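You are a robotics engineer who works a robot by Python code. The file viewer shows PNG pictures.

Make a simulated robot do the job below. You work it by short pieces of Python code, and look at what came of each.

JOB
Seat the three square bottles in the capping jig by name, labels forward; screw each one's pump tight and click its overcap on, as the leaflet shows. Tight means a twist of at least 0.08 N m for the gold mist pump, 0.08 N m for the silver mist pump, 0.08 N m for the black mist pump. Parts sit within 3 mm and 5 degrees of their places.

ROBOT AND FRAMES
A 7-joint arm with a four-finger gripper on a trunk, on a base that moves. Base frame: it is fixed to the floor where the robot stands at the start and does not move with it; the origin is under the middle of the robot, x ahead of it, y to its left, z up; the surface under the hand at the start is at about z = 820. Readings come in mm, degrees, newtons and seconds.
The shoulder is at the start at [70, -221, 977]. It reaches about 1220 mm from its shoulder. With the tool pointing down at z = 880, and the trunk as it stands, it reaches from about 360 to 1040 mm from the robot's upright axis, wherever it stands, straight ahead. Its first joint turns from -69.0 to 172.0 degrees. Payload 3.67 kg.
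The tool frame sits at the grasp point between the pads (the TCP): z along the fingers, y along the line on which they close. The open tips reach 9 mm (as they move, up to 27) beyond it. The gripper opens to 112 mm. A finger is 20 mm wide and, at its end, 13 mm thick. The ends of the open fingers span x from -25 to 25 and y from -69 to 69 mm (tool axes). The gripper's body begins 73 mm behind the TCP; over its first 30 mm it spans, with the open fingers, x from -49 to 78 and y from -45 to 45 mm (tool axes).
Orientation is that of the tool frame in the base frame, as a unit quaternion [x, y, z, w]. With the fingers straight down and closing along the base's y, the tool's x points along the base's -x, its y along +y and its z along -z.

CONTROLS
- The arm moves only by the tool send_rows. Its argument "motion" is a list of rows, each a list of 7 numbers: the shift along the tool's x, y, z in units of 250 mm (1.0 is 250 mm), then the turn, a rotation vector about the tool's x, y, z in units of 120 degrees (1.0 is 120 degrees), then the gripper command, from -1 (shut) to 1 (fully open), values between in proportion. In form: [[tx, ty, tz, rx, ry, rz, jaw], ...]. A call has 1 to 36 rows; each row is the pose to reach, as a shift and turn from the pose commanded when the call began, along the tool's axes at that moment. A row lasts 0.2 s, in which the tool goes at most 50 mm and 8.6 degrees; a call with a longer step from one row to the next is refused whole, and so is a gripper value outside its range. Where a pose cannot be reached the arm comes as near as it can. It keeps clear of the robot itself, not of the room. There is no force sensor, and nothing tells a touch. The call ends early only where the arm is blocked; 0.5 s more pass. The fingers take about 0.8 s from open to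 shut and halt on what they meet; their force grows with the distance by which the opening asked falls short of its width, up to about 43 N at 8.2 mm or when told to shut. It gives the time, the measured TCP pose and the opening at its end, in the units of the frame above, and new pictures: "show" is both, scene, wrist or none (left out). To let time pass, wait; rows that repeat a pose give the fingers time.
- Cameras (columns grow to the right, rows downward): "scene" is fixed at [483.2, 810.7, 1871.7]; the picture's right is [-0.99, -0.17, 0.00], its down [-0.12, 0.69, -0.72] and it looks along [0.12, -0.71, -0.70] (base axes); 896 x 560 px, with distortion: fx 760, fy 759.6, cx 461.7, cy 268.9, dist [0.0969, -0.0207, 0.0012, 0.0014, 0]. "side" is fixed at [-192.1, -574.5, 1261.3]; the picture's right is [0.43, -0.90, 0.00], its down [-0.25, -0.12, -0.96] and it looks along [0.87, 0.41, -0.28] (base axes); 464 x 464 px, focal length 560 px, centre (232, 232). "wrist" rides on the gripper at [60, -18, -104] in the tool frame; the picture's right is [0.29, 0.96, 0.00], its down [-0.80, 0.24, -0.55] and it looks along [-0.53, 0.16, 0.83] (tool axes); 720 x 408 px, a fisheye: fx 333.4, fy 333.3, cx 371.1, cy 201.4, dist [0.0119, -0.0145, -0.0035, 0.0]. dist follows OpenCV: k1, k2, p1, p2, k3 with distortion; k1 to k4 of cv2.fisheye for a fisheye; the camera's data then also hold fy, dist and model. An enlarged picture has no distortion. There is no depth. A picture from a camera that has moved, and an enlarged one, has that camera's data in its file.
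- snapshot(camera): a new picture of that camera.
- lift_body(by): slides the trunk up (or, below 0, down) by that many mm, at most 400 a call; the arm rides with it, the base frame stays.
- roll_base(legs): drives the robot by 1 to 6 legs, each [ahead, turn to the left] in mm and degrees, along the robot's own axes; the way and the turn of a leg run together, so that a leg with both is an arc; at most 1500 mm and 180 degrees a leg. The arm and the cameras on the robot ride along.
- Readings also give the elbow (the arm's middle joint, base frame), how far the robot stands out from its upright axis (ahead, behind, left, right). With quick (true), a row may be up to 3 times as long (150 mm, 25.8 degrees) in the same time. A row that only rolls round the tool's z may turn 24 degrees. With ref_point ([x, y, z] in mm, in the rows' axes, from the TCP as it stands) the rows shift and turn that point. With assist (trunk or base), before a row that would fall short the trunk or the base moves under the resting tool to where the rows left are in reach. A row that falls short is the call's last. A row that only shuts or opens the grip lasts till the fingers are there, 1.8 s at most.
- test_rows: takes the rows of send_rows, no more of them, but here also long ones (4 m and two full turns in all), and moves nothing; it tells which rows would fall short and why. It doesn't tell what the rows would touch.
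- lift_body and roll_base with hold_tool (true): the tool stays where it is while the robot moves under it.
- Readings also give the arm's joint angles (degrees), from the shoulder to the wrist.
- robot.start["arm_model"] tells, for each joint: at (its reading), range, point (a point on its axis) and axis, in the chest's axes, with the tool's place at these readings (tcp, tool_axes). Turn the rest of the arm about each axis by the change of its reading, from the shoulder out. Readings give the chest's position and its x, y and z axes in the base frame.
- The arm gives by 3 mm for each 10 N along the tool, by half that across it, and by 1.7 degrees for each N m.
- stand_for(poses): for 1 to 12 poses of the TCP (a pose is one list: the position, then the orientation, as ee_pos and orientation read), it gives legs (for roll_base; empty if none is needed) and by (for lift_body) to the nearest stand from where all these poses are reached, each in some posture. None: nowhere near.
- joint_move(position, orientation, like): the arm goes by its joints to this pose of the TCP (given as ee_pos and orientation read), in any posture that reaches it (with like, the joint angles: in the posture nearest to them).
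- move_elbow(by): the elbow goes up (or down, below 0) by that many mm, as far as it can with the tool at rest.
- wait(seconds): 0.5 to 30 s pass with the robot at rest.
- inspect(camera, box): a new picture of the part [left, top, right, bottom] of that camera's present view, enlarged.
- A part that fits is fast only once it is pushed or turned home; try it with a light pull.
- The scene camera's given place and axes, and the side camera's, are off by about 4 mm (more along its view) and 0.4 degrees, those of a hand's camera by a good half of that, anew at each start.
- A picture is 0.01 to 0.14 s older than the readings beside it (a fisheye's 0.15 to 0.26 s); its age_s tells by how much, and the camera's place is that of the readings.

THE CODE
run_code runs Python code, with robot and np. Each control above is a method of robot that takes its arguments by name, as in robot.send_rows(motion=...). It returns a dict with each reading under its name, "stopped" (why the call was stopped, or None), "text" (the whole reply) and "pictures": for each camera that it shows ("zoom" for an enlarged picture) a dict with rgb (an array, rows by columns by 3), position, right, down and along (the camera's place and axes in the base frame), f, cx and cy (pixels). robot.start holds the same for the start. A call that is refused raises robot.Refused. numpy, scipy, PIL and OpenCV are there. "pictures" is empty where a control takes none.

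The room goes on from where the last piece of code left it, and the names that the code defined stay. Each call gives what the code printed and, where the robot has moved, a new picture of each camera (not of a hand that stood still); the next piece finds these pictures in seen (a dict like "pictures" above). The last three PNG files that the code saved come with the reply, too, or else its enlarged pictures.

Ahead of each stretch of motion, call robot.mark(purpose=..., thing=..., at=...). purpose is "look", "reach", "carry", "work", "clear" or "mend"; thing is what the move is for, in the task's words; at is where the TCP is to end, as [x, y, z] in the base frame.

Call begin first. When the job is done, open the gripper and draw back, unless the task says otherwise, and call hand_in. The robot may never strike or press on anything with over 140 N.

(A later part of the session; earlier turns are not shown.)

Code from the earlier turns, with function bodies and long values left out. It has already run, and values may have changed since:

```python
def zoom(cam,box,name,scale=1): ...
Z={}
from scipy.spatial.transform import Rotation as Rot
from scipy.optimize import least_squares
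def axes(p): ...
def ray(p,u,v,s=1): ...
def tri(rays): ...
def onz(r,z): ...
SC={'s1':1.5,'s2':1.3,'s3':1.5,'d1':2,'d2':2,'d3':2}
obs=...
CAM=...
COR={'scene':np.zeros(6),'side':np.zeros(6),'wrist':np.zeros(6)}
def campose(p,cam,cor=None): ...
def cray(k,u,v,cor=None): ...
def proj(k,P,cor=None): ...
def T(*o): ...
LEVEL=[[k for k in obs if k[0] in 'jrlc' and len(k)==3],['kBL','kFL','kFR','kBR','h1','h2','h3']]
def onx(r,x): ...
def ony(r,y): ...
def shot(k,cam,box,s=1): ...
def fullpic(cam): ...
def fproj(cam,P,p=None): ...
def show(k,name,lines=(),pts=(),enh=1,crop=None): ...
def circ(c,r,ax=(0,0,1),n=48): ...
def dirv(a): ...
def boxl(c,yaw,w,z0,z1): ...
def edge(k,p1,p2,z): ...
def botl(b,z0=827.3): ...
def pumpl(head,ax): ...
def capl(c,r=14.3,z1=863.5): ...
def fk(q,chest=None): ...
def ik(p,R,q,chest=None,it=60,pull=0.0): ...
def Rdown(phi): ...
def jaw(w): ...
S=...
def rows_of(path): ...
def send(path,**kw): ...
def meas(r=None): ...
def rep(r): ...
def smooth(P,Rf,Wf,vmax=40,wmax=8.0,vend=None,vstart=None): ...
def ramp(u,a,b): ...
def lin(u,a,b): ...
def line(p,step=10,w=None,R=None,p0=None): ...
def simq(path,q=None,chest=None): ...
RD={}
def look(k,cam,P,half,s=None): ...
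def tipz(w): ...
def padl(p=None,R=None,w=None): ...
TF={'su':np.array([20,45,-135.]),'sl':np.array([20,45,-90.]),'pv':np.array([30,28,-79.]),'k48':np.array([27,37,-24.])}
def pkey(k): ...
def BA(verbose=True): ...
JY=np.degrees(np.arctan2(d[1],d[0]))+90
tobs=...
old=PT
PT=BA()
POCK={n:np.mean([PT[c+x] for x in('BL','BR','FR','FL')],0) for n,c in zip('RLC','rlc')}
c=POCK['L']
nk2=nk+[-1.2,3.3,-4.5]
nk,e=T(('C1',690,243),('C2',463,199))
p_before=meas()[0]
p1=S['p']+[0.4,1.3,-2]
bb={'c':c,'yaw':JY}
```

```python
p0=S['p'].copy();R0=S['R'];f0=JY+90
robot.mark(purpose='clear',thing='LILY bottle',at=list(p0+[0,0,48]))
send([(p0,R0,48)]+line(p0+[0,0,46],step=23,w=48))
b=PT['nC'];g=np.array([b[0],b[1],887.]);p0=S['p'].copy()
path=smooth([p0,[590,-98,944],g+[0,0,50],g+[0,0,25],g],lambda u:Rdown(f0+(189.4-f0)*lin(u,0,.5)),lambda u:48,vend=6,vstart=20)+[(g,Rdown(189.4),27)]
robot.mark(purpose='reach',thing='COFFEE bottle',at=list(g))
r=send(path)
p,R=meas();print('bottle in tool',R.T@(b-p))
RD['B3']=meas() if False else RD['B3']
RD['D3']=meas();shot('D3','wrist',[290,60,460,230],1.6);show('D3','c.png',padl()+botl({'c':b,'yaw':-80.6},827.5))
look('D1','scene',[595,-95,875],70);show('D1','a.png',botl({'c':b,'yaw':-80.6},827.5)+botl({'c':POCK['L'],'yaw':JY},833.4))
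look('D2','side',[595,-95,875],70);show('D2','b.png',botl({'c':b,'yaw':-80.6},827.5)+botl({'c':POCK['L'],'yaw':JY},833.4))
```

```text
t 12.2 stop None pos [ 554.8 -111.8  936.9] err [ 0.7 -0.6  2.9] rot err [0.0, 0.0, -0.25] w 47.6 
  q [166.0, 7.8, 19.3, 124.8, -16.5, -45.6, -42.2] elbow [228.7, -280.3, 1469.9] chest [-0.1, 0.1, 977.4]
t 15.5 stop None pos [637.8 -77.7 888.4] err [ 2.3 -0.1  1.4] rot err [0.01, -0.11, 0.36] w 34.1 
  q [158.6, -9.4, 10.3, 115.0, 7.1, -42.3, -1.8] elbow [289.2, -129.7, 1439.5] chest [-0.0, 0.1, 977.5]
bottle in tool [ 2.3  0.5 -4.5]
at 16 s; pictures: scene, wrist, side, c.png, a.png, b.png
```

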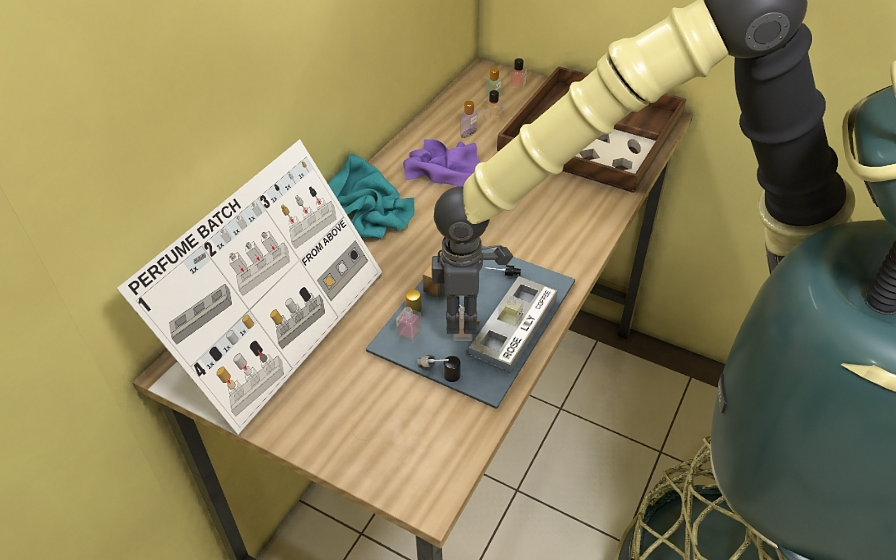

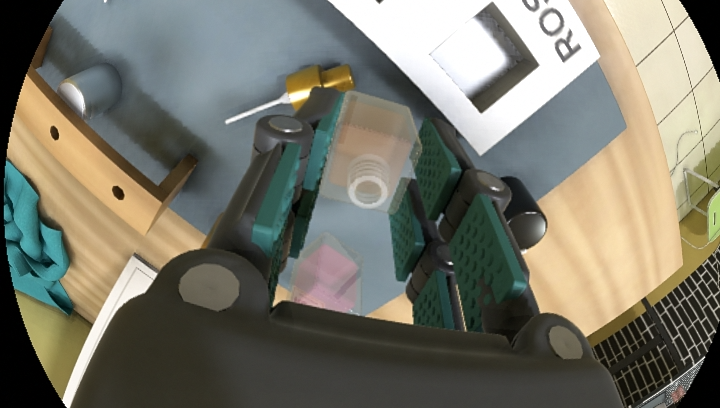

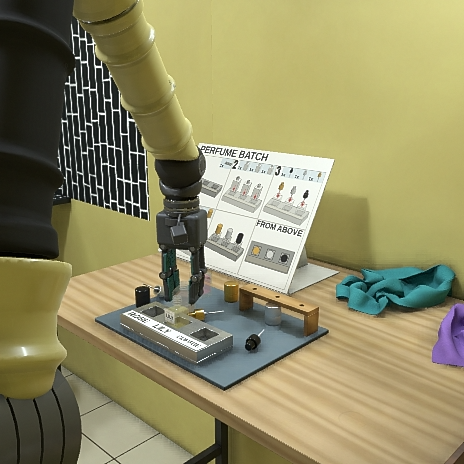

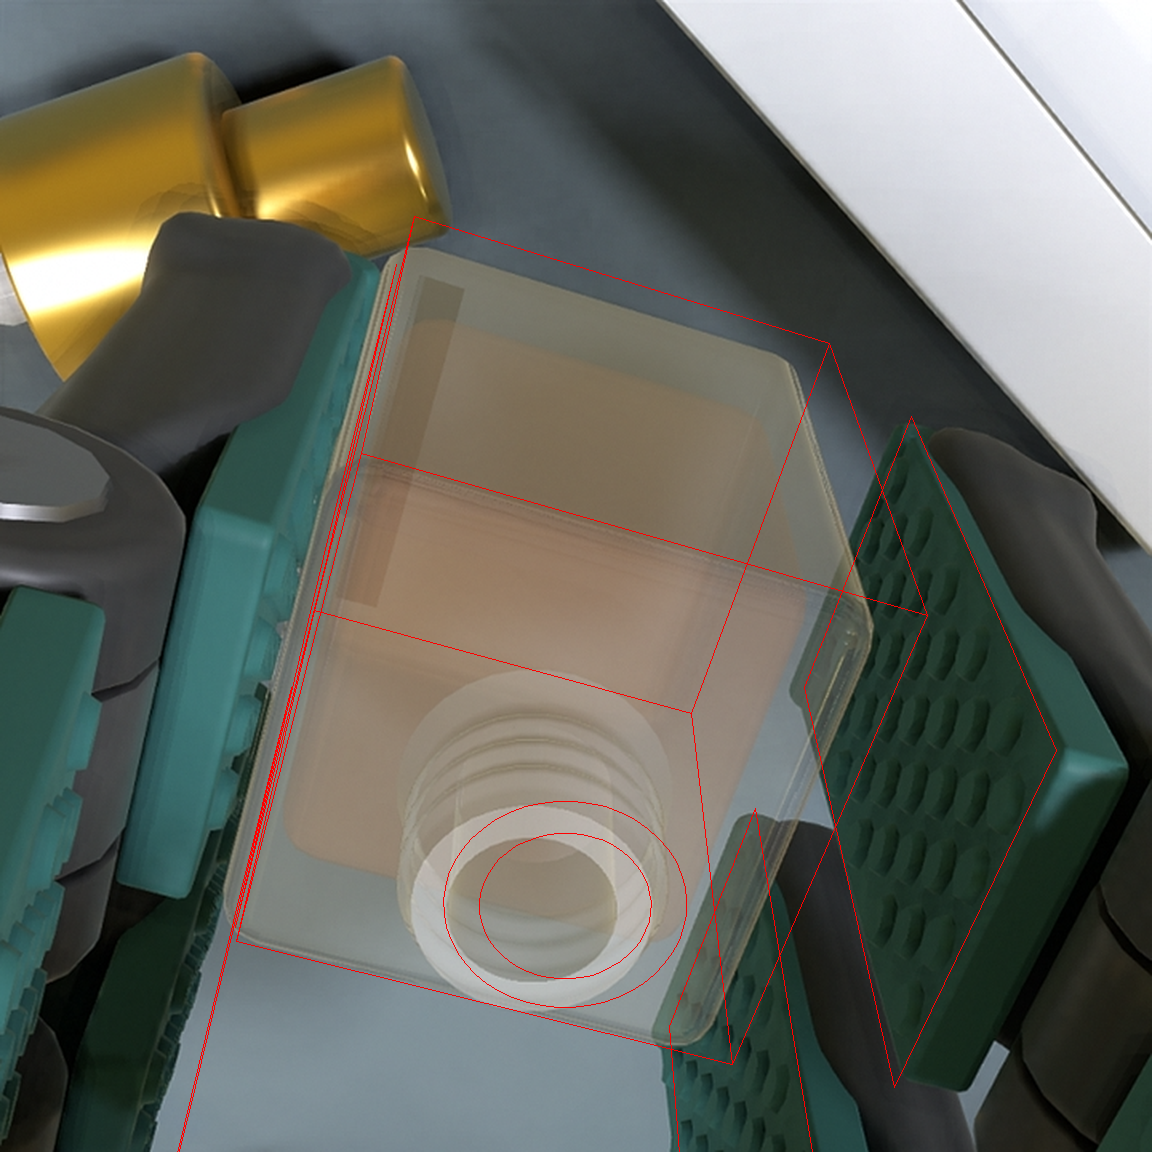

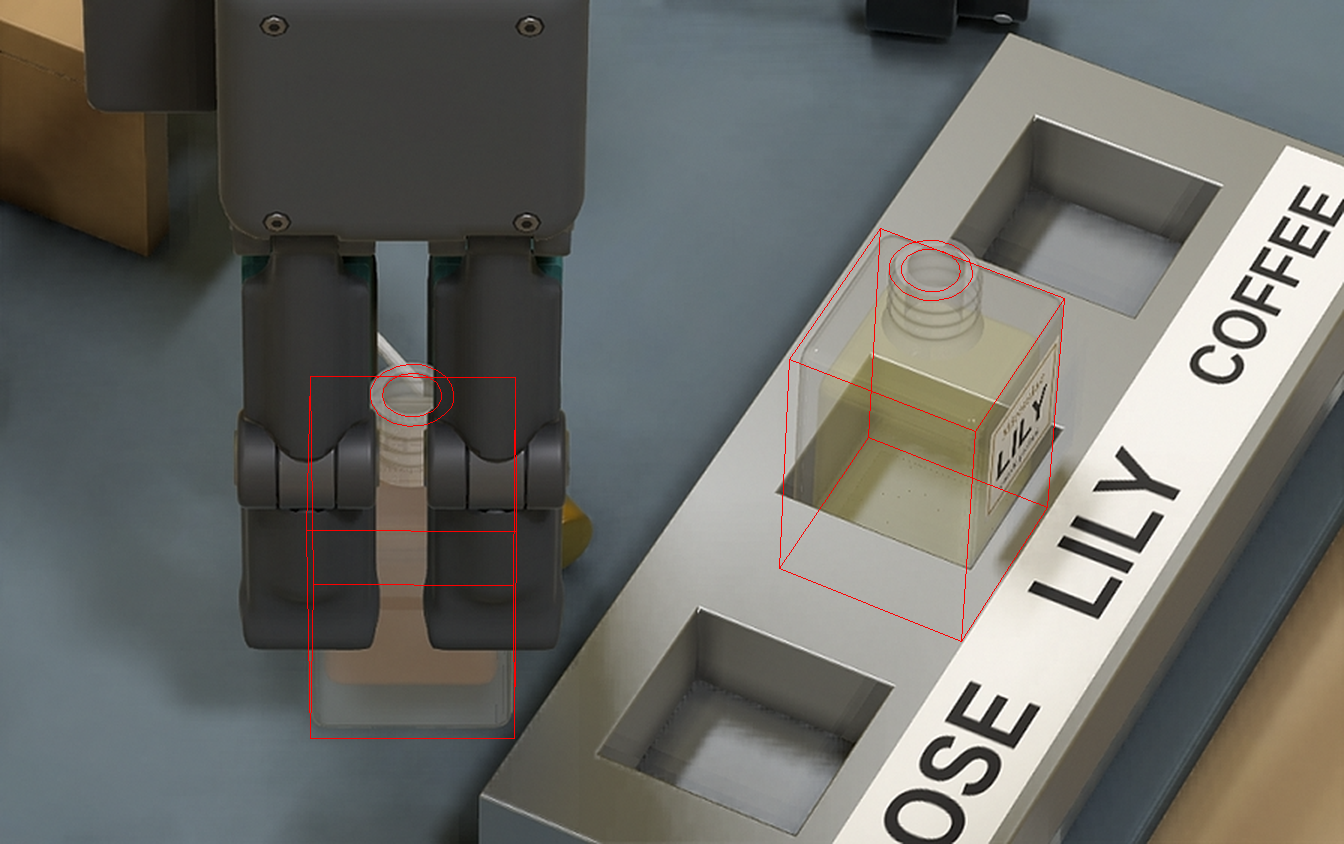

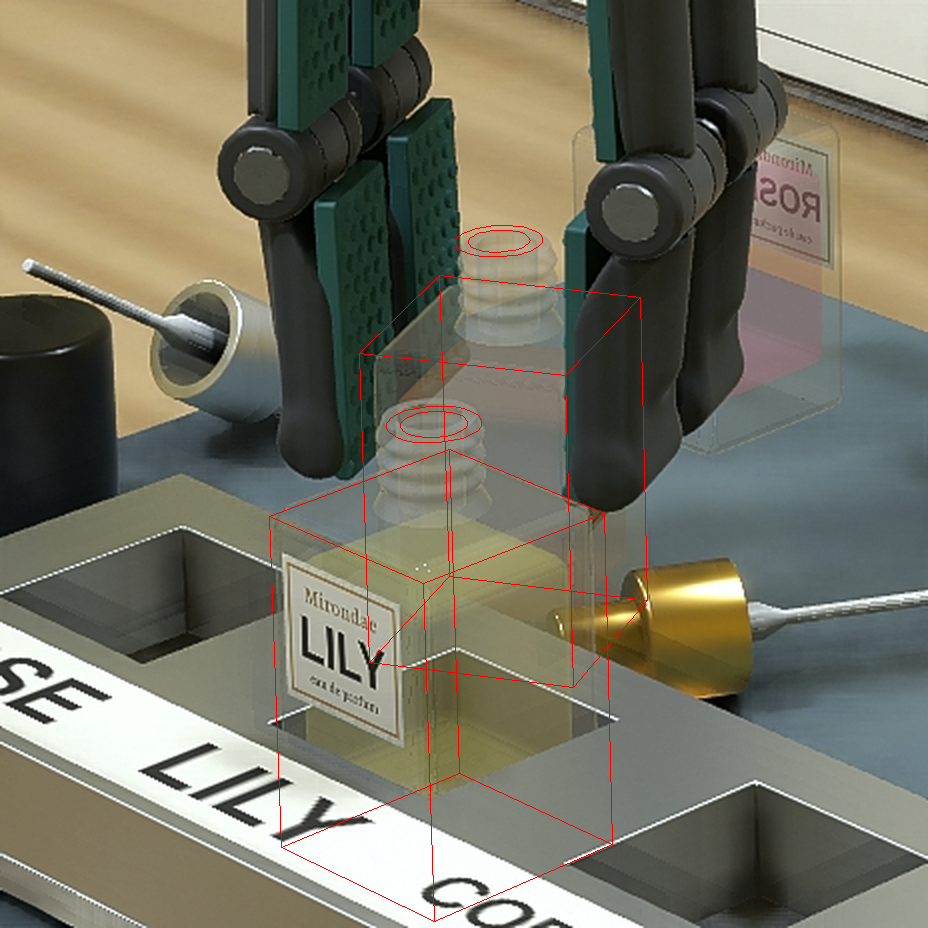

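```python
import inspect as _i
src=None
tobs+=[('sl',-1,1,'D1',275,222),('sl',1,1,'D1',526,222),('su',-1,1,'D1',274,25),('su',1,1,'D1',529,26),('k34',1,1,'D2',258,174),('k34',1,-1,'D2',635,213)]
def BA(sp0=.8,sr0=.25):
    names=[n for n in obs if len(obs[n])>1]; P0=np.array([T(*obs[k])[0] for k in names]);tn=list(TF)
    cams=['scene','side','wrist'];pics={o[0] for n in names for o in obs[n]}|{t[3] for t in tobs}
    poses=sorted({pkey(k) for k in pics if CAM[k]=='wrist'}|{pkey(t[3]) for t in tobs});nP=len(names)*3;nT=len(tn)*3
    AX={k:axes(Z[k]) for k in pics}
    def res(x,dump=False):
        cor={c:x[6*i:6*i+6] for i,c in enumerate(cams)};P=x[18:18+nP].reshape(-1,3);F=dict(zip(tn,x[18+nP:18+nP+nT].reshape(-1,3)));D=dict(zip(poses,x[18+nP+nT:].reshape(-1,6)));r=[]
        DR={q:Rot.from_rotvec(np.radians(D[q][3:])).as_matrix() for q in poses};cp={};CR={c:Rot.from_rotvec(np.radians(cor[c][3:])).as_matrix() for c in cams}
        for k in pics:
            o,A=Z[k]['position']+cor[CAM[k]][:3]@AX[k],CR[CAM[k]]@AX[k]
            if CAM[k]=='wrist': q=pkey(k);o=RD[k][0]+D[q][:3]+DR[q]@(o-RD[k][0]);A=A@DR[q].T
            cp[k]=o,A
        def e(k,u,v,X):
            p=Z[k];o,A=cp[k];s=SC[k];q=A@(X-o)
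            return np.array([q[0]/q[2]-(u/s-p['cx'])/p['f'],q[1]/q[2]-(v/s-p['cy'])/p['f']])*q[2]*q[2]/np.linalg.norm(q)
        for n,X in zip(names,P):
            for k,u,v in obs[n]:
                ee=e(k,u,v,X);r+=list(ee/0.2)
                if dump and np.linalg.norm(ee)>0.5: print('res',n,k,ee)
        for n,sx,sy,k,u,v in tobs:
            q=pkey(k);ee=e(k,u,v,RD[k][0]+D[q][:3]+DR[q]@RD[k][1]@(F[n]*[sx,sy,1]));r+=list(ee/0.2)
            if dump and np.linalg.norm(ee)>0.5: print('tool res',n,sx,sy,k,ee)
        for g in LEVEL:
            z=np.array([P[names.index(n),2] for n in g]); r+=list((z-z.mean())/0.1)
        for c,(sp,sr) in zip(cams,[(3,0.3),(3,0.3),(1.6,0.17)]): r+=list(cor[c]/np.array([sp,sp,sp*1.5,sr,sr,sr]))
        for q in poses: r+=list(D[q]/[sp0,sp0,sp0,sr0,sr0,sr0])
        if dump:
            for q in poses: print('pose',[float(a) for a in q],np.round(D[q],2).tolist())
            print({n:np.round(F[n],1).tolist() for n in F})
        return np.array(r)
    s=least_squares(res,np.r_[np.concatenate([COR[c] for c in cams]),P0.ravel(),np.concatenate([TF[n] for n in tn]),np.zeros(6*len(poses))],loss='soft_l1',f_scale=2,max_nfev=25)
    for i,c in enumerate(cams): COR[c]=s.x[6*i:6*i+6];print(c,np.round(COR[c],2).tolist())
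    for n,v in zip(tn,s.x[18+nP:18+nP+nT].reshape(-1,3)): TF[n]=v
    res(s.x,True);print('rms',np.sqrt(np.mean(s.fun**2)))
    return dict(zip(names,s.x[18:18+nP].reshape(-1,3)))
old=PT;PT=BA()
for k in ['nC','nR','lBL','cFR']: print(k,PT[k],PT[k]-old[k])
POCK={n:np.mean([PT[c+x] for x in('BL','BR','FR','FL')],0) for n,c in zip('RLC','rlc')};print(POCK)
d=POCK['R']-POCK['C'];JY=np.degrees(np.arctan2(d[1],d[0]))+90;print('jig forward',JY)
OFF=np.array([1.3,-0.6,1.2])
p0=S['p'].copy();c=POCK['C'];R1=Rdown(JY-90);hov=np.array([c[0],c[1],918.5])-R1@[1.8,0,0]-OFF
path=smooth([p0,p0+[0,0,28],[612,-140,933],[562,-178,932],hov+[0,0,8],hov],lambda u:Rdown(189.4+(JY-90-189.4)*lin(u,.15,.75)),lambda u:27,vend=6)
print(len(path))
robot.mark(purpose='carry',thing='COFFEE bottle',at=[c[0],c[1],894])
r=send(path)
look('E1','scene',[c[0],c[1],885],60);look('E2','side',[c[0],c[1],885],60)
p,R=meas();nk=p+R@[1.8,0,-4.8];bb={'c':nk,'yaw':JY};print('pred rel',nk-c)
show('E1','a.png',botl(bb,nk[2]-65.7),enh=2);show('E2','b.png',botl(bb,nk[2]-65.7),enh=2)
```

```text
scene [2.38, 1.21, 4.41, 0.1, 0.19, -0.07]
side [-3.08, -0.71, -1.97, -0.06, -0.1, -0.08]
wrist [0.7, 0.15, -0.41, -0.22, 0.33, -0.13]
res kFR w2 [0.5 0. ]
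res Sg_tip w1 [-0.2 -0.6]
tool res k34 -1 -1 B1 [ 0.1 -0.6]
tool res k34 1 -1 B2 [0.6 0.2]
pose [552.5, -481.6, 1132.7] [-0.07, 0.14, 0.66, 0.05, -0.05, 0.28]
pose [557.5, -115.2, 914.6] [-1.14, -0.45, 0.61, -0.45, 0.29, -1.11]
pose [605.3, -272.4, 936.5] [1.58, 0.51, -0.83, -0.5, -0.19, -0.05]
pose [637.8, -77.7, 888.4] [0.15, -0.29, -0.37, 0.11, -0.13, 0.1]
{'su': [18.9, 40.6, -128.9], 'sl': [19.0, 40.6, -86.8], 'pv': [26.2, 28.0, -77.6], 'k48': [27.1, 37.5, -22.8], 'k34': [26.8, 30.1, -21.9]}
rms 0.8281443389946541
nC [635.8 -77.6 892.1] [ 0.3  0.1 -0.8]
nR [729.9 -62.8 892.5] [ 0.5  0.  -0.8]
lBL [ 578.1 -102.7  852.5] [ 0.2 -0.1 -0.8]
cFR [ 511.4 -186.5  852.5] [ 0.1 -0.  -0.8]
{'R': array([576.2, -52.6, 852.5]), 'L': array([ 555.4, -114. ,  852.5]), 'C': array([ 534.4, -175.4,  852.5])}
jig forward 161.21005640376399
18
t 22.1 stop None pos [ 534.6 -179.2  917.4] err [ 2.1 -2.7  0.1] rot err [0.13, -0.19, -0.17] w 34.1 
  q [163.0, 26.2, 22.8, 129.8, -40.4, -50.7, 154.0] elbow [240.8, -435.7, 1418.3] chest [-0.0, -0.4, 977.8]
pred rel [ 0.8 -2.1 69.7]
at 22 s; pictures: scene, wrist, side, a.png, b.png
```

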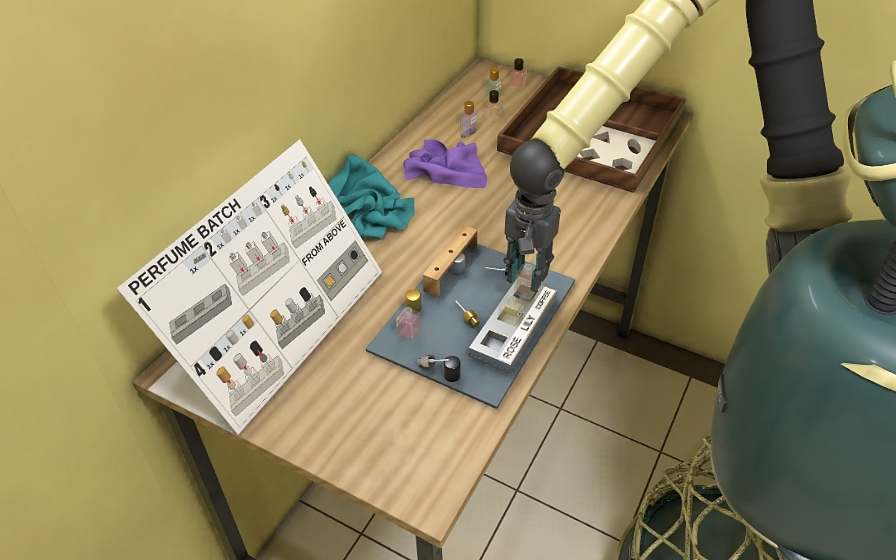

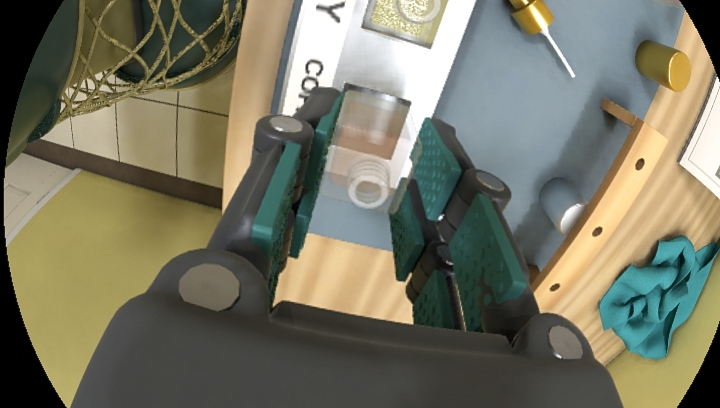

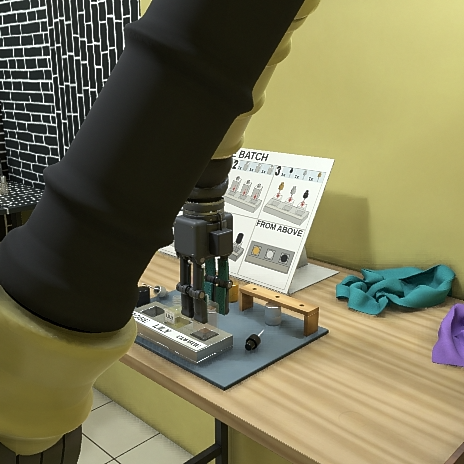

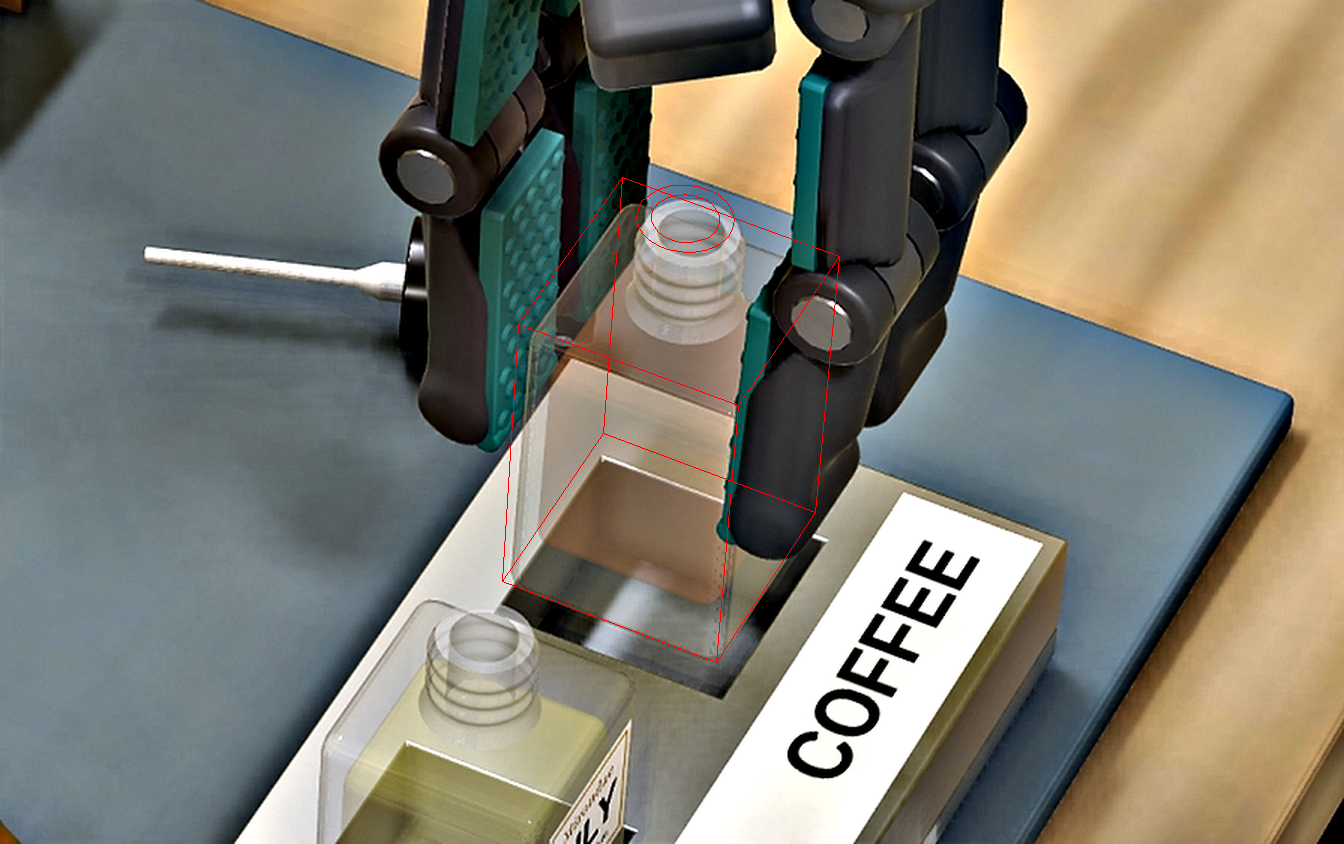

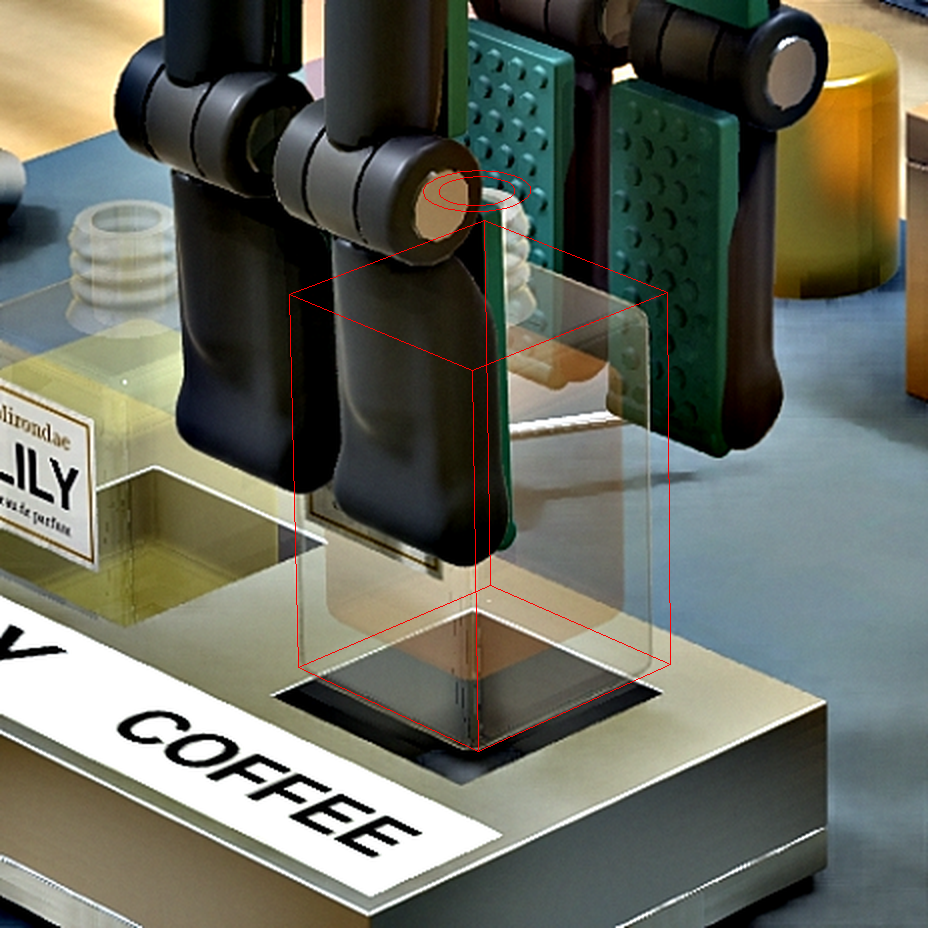

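```python
nk,e=T(('E1',689,226),('E2',474,203));print(nk-c,e)
nL,e=T(('E1',484,641),('E2',122,219));print('LILY neck',nL-POCK['L'],e)
dz=nk[2]-nL[2];corr=(c-nk)*[1,1,0];print(corr,dz)
if np.linalg.norm(corr)<3:
    p_before=meas()[0];p1=S['p']+corr*1.15+[0,0,-1.5]
    r=send([(p1,S['R'],S['w'])]+line(p1+[0,0,-dz+1.5-1.0],step=5,p0=p1))
    print('moved',meas()[0]-p_before)
    look('C1','scene',[c[0],c[1],875],60);look('C2','side',[c[0],c[1],875],60)
    bb={'c':c,'yaw':JY}
    show('C1','a.png',botl(bb,nL[2]-66),enh=2);show('C2','b.png',botl(bb,nL[2]-66),enh=2)
```

```text
[ 0.2 -2.  68.8] [0.1, 0.1]
LILY neck [-0.8  1.  47.6] [0.1, 0.1]
[-0.2  2.  -0. ] 21.088206896485985
t 23.6 stop None pos [ 534.1 -175.8  907.5] err [ 1.8 -1.6 12.3] rot err [0.31, -0.63, 0.15] w 34.1 
  q [162.1, 25.7, 22.7, 130.3, -41.3, -48.9, 154.7] elbow [248.2, -432.2, 1420.1] chest [-0.5, 0.2, 977.4]
moved [-0.5  3.4 -9.9]
at 24 s; pictures: scene, wrist, side, a.png, b.png
```

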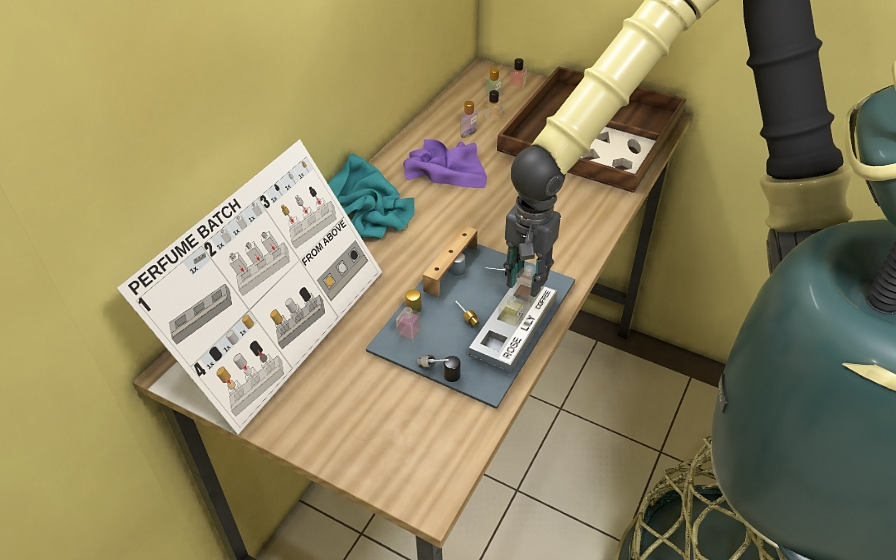

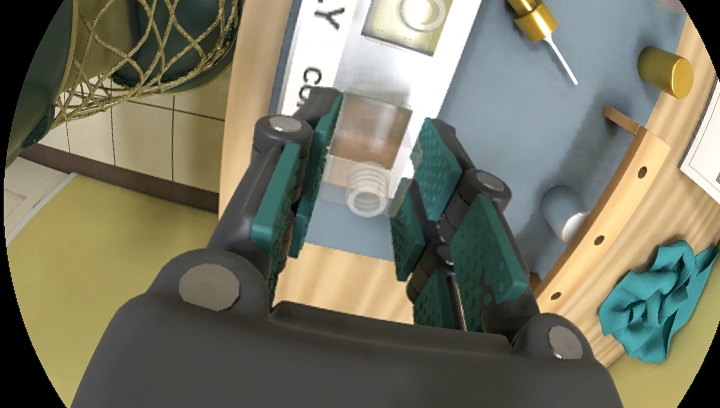

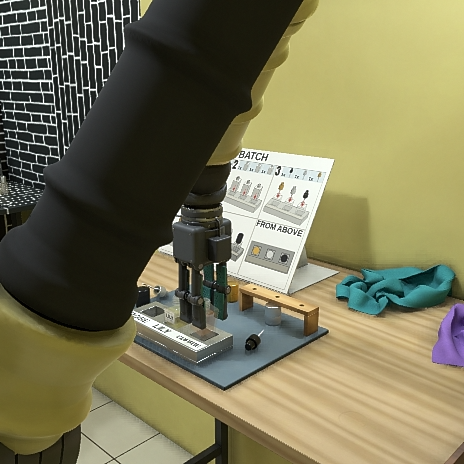

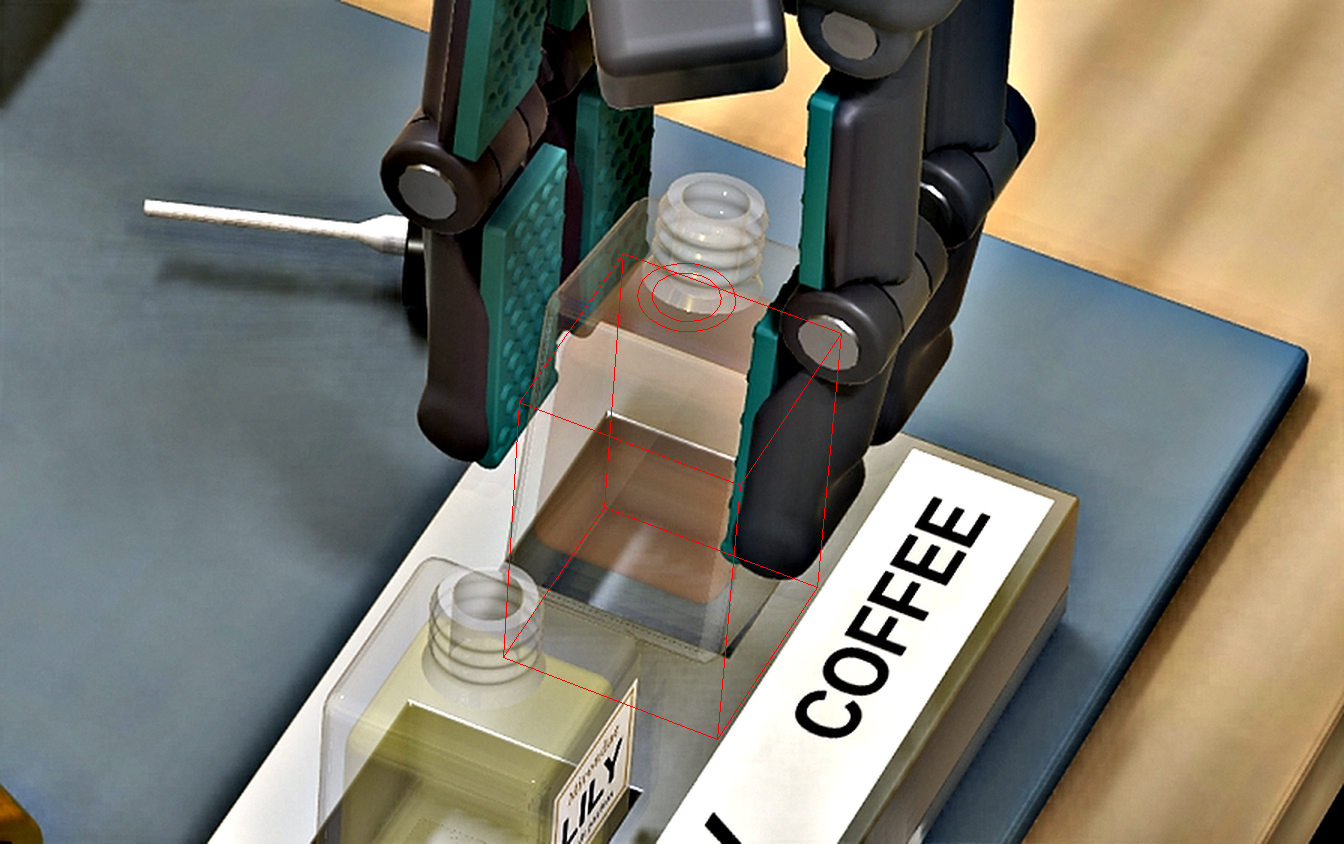

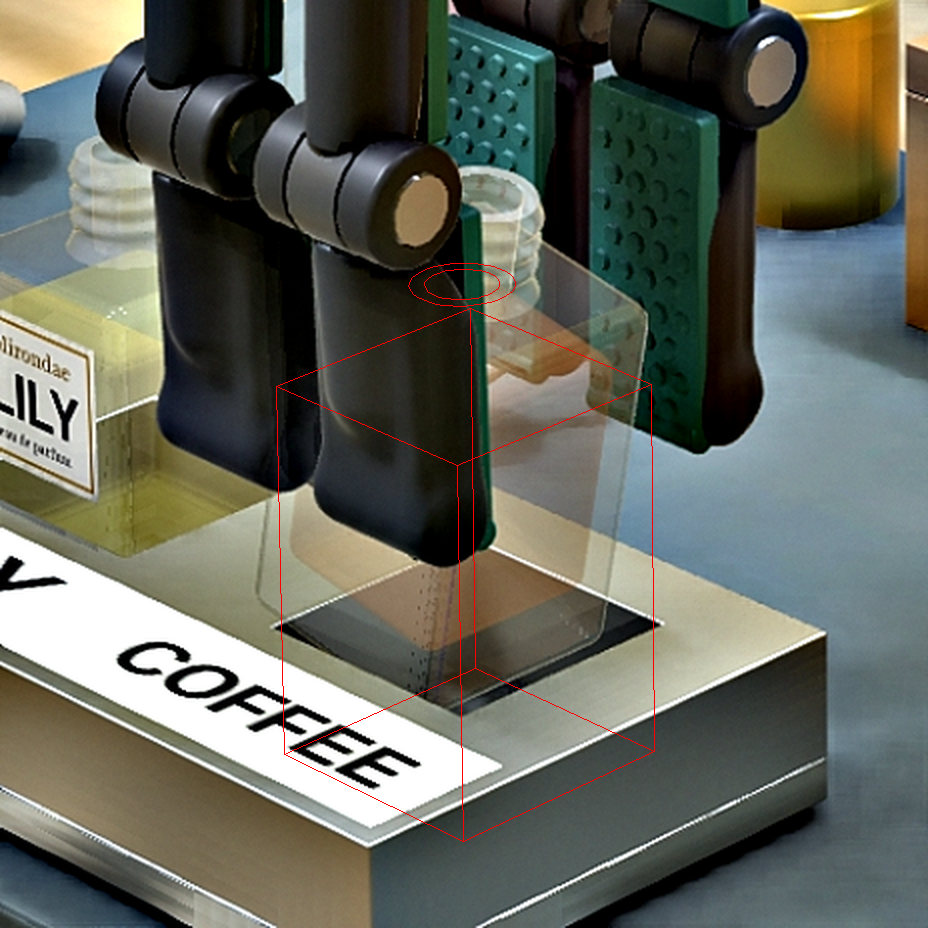

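```python
nk,e=T(('C1',715,199),('C2',497,188));print(nk-c,e)
def botm(nk,Rb):
    L=boxl([0,0],0,33.5,-65.7,-14)+[circ([0,0,0],6.8),circ([0,0,0],4.8)]
    return [nk+np.array(l)@Rb.T for l in L]
def Rz(a): return Rot.from_euler('z',a,degrees=True).as_matrix()
def Rax(ax,a): ax=np.array(ax,float);return Rot.from_rotvec(ax/np.linalg.norm(ax)*np.radians(a)).as_matrix()
p,R=meas()
tilt=-10.5
Rb=Rax(R[:,1],-tilt)@Rz(JY)
print(Rb[:,2]*100)
if Rb[1,2]>0: Rb=Rax(R[:,1],tilt)@Rz(JY)
show('C1','a.png',botm(nk,Rb),enh=2);show('C2','b.png',botm(nk,Rb),enh=2)
RD['F3']=meas();shot('F3','wrist',[290,60,460,230],1.6);show('F3','c.png',botm(nk,Rb),enh=1.5)
```

```text
[-2.1 -5.8 62.4] [0.6, 0.6]
[ -5.8 -17.3  98.3]
at 24 s; pictures: a.png, b.png, c.png
```

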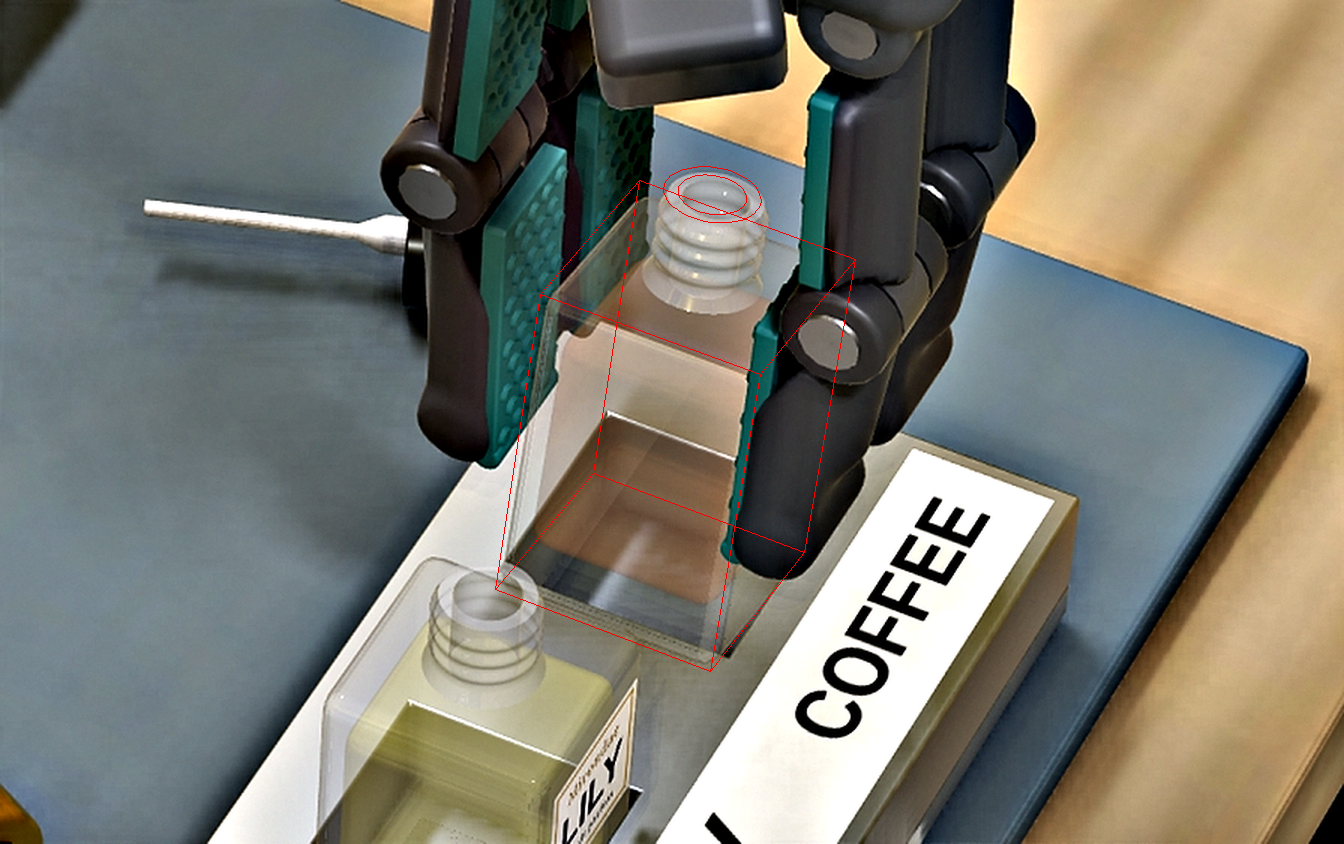

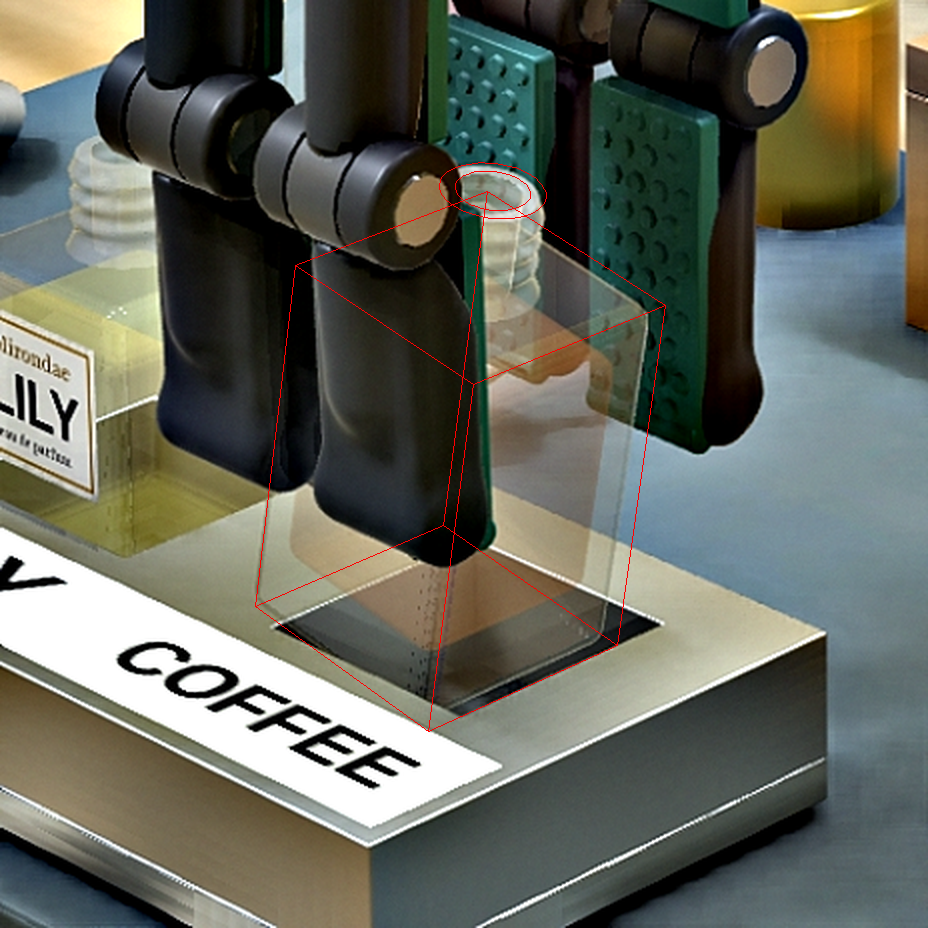

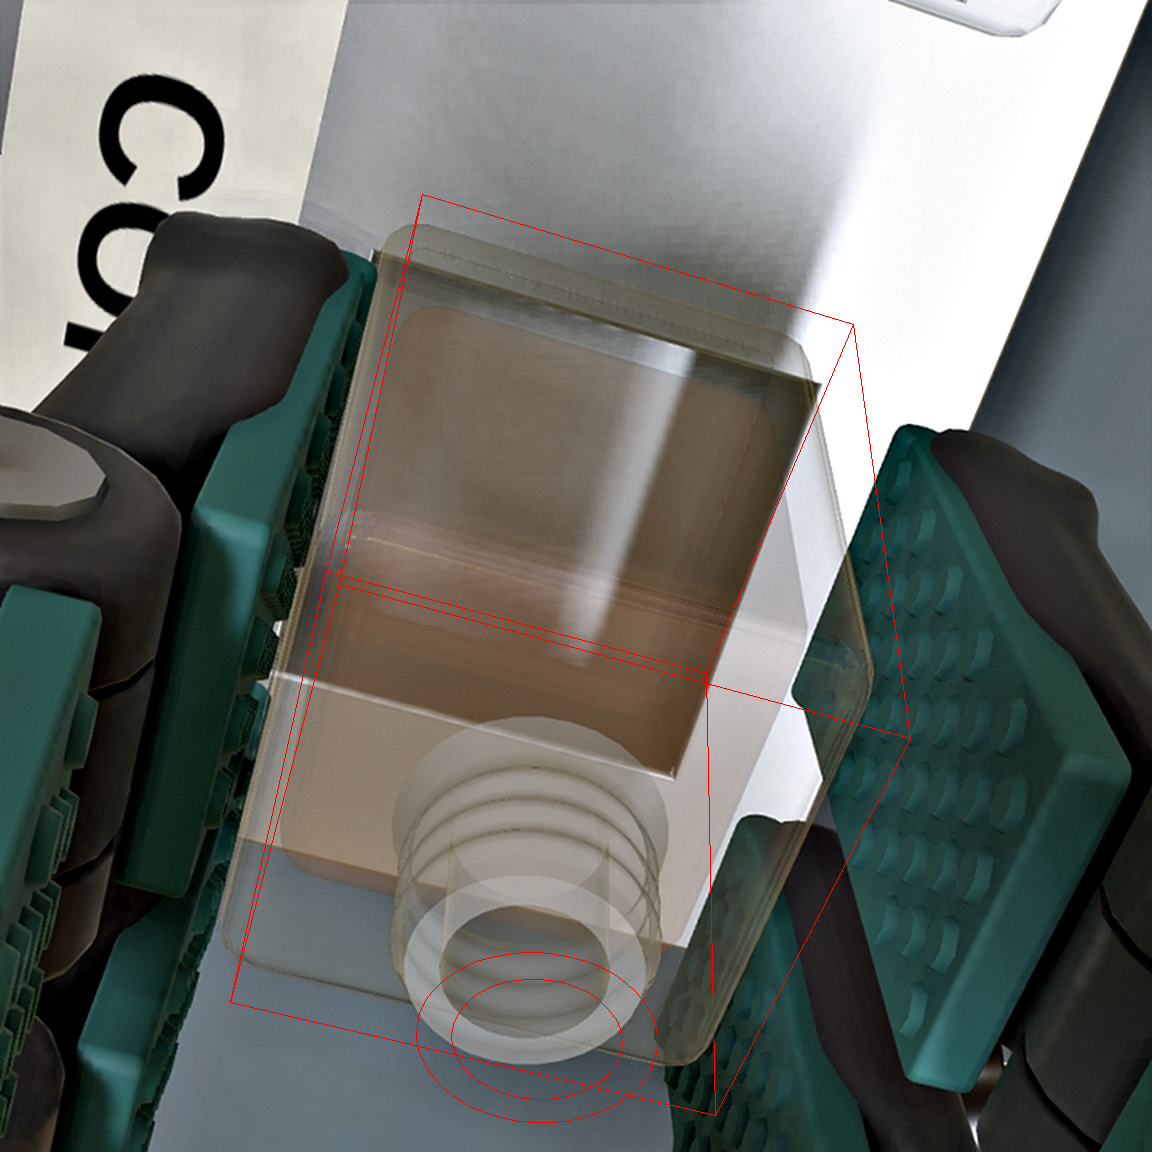

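```python
p,R=meas();axb=Rax(R[:,1],10.7)@[0,0,1.]
if axb[1]>0: axb=Rax(R[:,1],-10.7)@[0,0,1.]
rv=np.cross(axb,[0,0,1]);Rc=Rax(rv,10.7)
tgt=c+[0,0,69.5]+Rc@(p-nk)-np.array([1.9,-2.0,0.3]);Rn=Rc@S['R']
p0=S['p'].copy();R0=S['R']
path=[(p0+[0,0,8],R0,27),(p0+[0,0,16],R0,27)]+[(p0+[0,0,16]+(tgt-p0-[0,0,16])*t+[0,0,3*np.sin(np.pi*t)],Rax(rv,10.7*t)@R0,27) for t in (1/3,2/3,1)]
print(tgt-p0)
robot.mark(purpose='mend',thing='COFFEE bottle',at=list(tgt))
r=send(path)
look('E1','scene',[c[0],c[1],885],60);look('E2','side',[c[0],c[1],885],60)
bb={'c':c,'yaw':JY}
show('E1','a.png',botl(bb,c[2]+3.8),enh=2);show('E2','b.png',botl(bb,c[2]+3.8),enh=2)
RD['F3']=meas();shot('F3','wrist',[290,60,460,230],1.6);show('F3','c.png',enh=1.5)
```

```text
[ 1.5  4.8 18.1]
t 25.0 stop None pos [ 533.7 -172.3  913.5] err [-0.2 -2.9  0.1] rot err [-0.1, -0.16, -0.08] w 34.1 
  q [161.1, 18.2, 24.1, 127.5, -39.9, -56.3, 156.0] elbow [263.4, -370.4, 1437.1] chest [0.5, 0.2, 977.7]
at 25 s; pictures: scene, wrist, side, a.png, b.png, c.png
```

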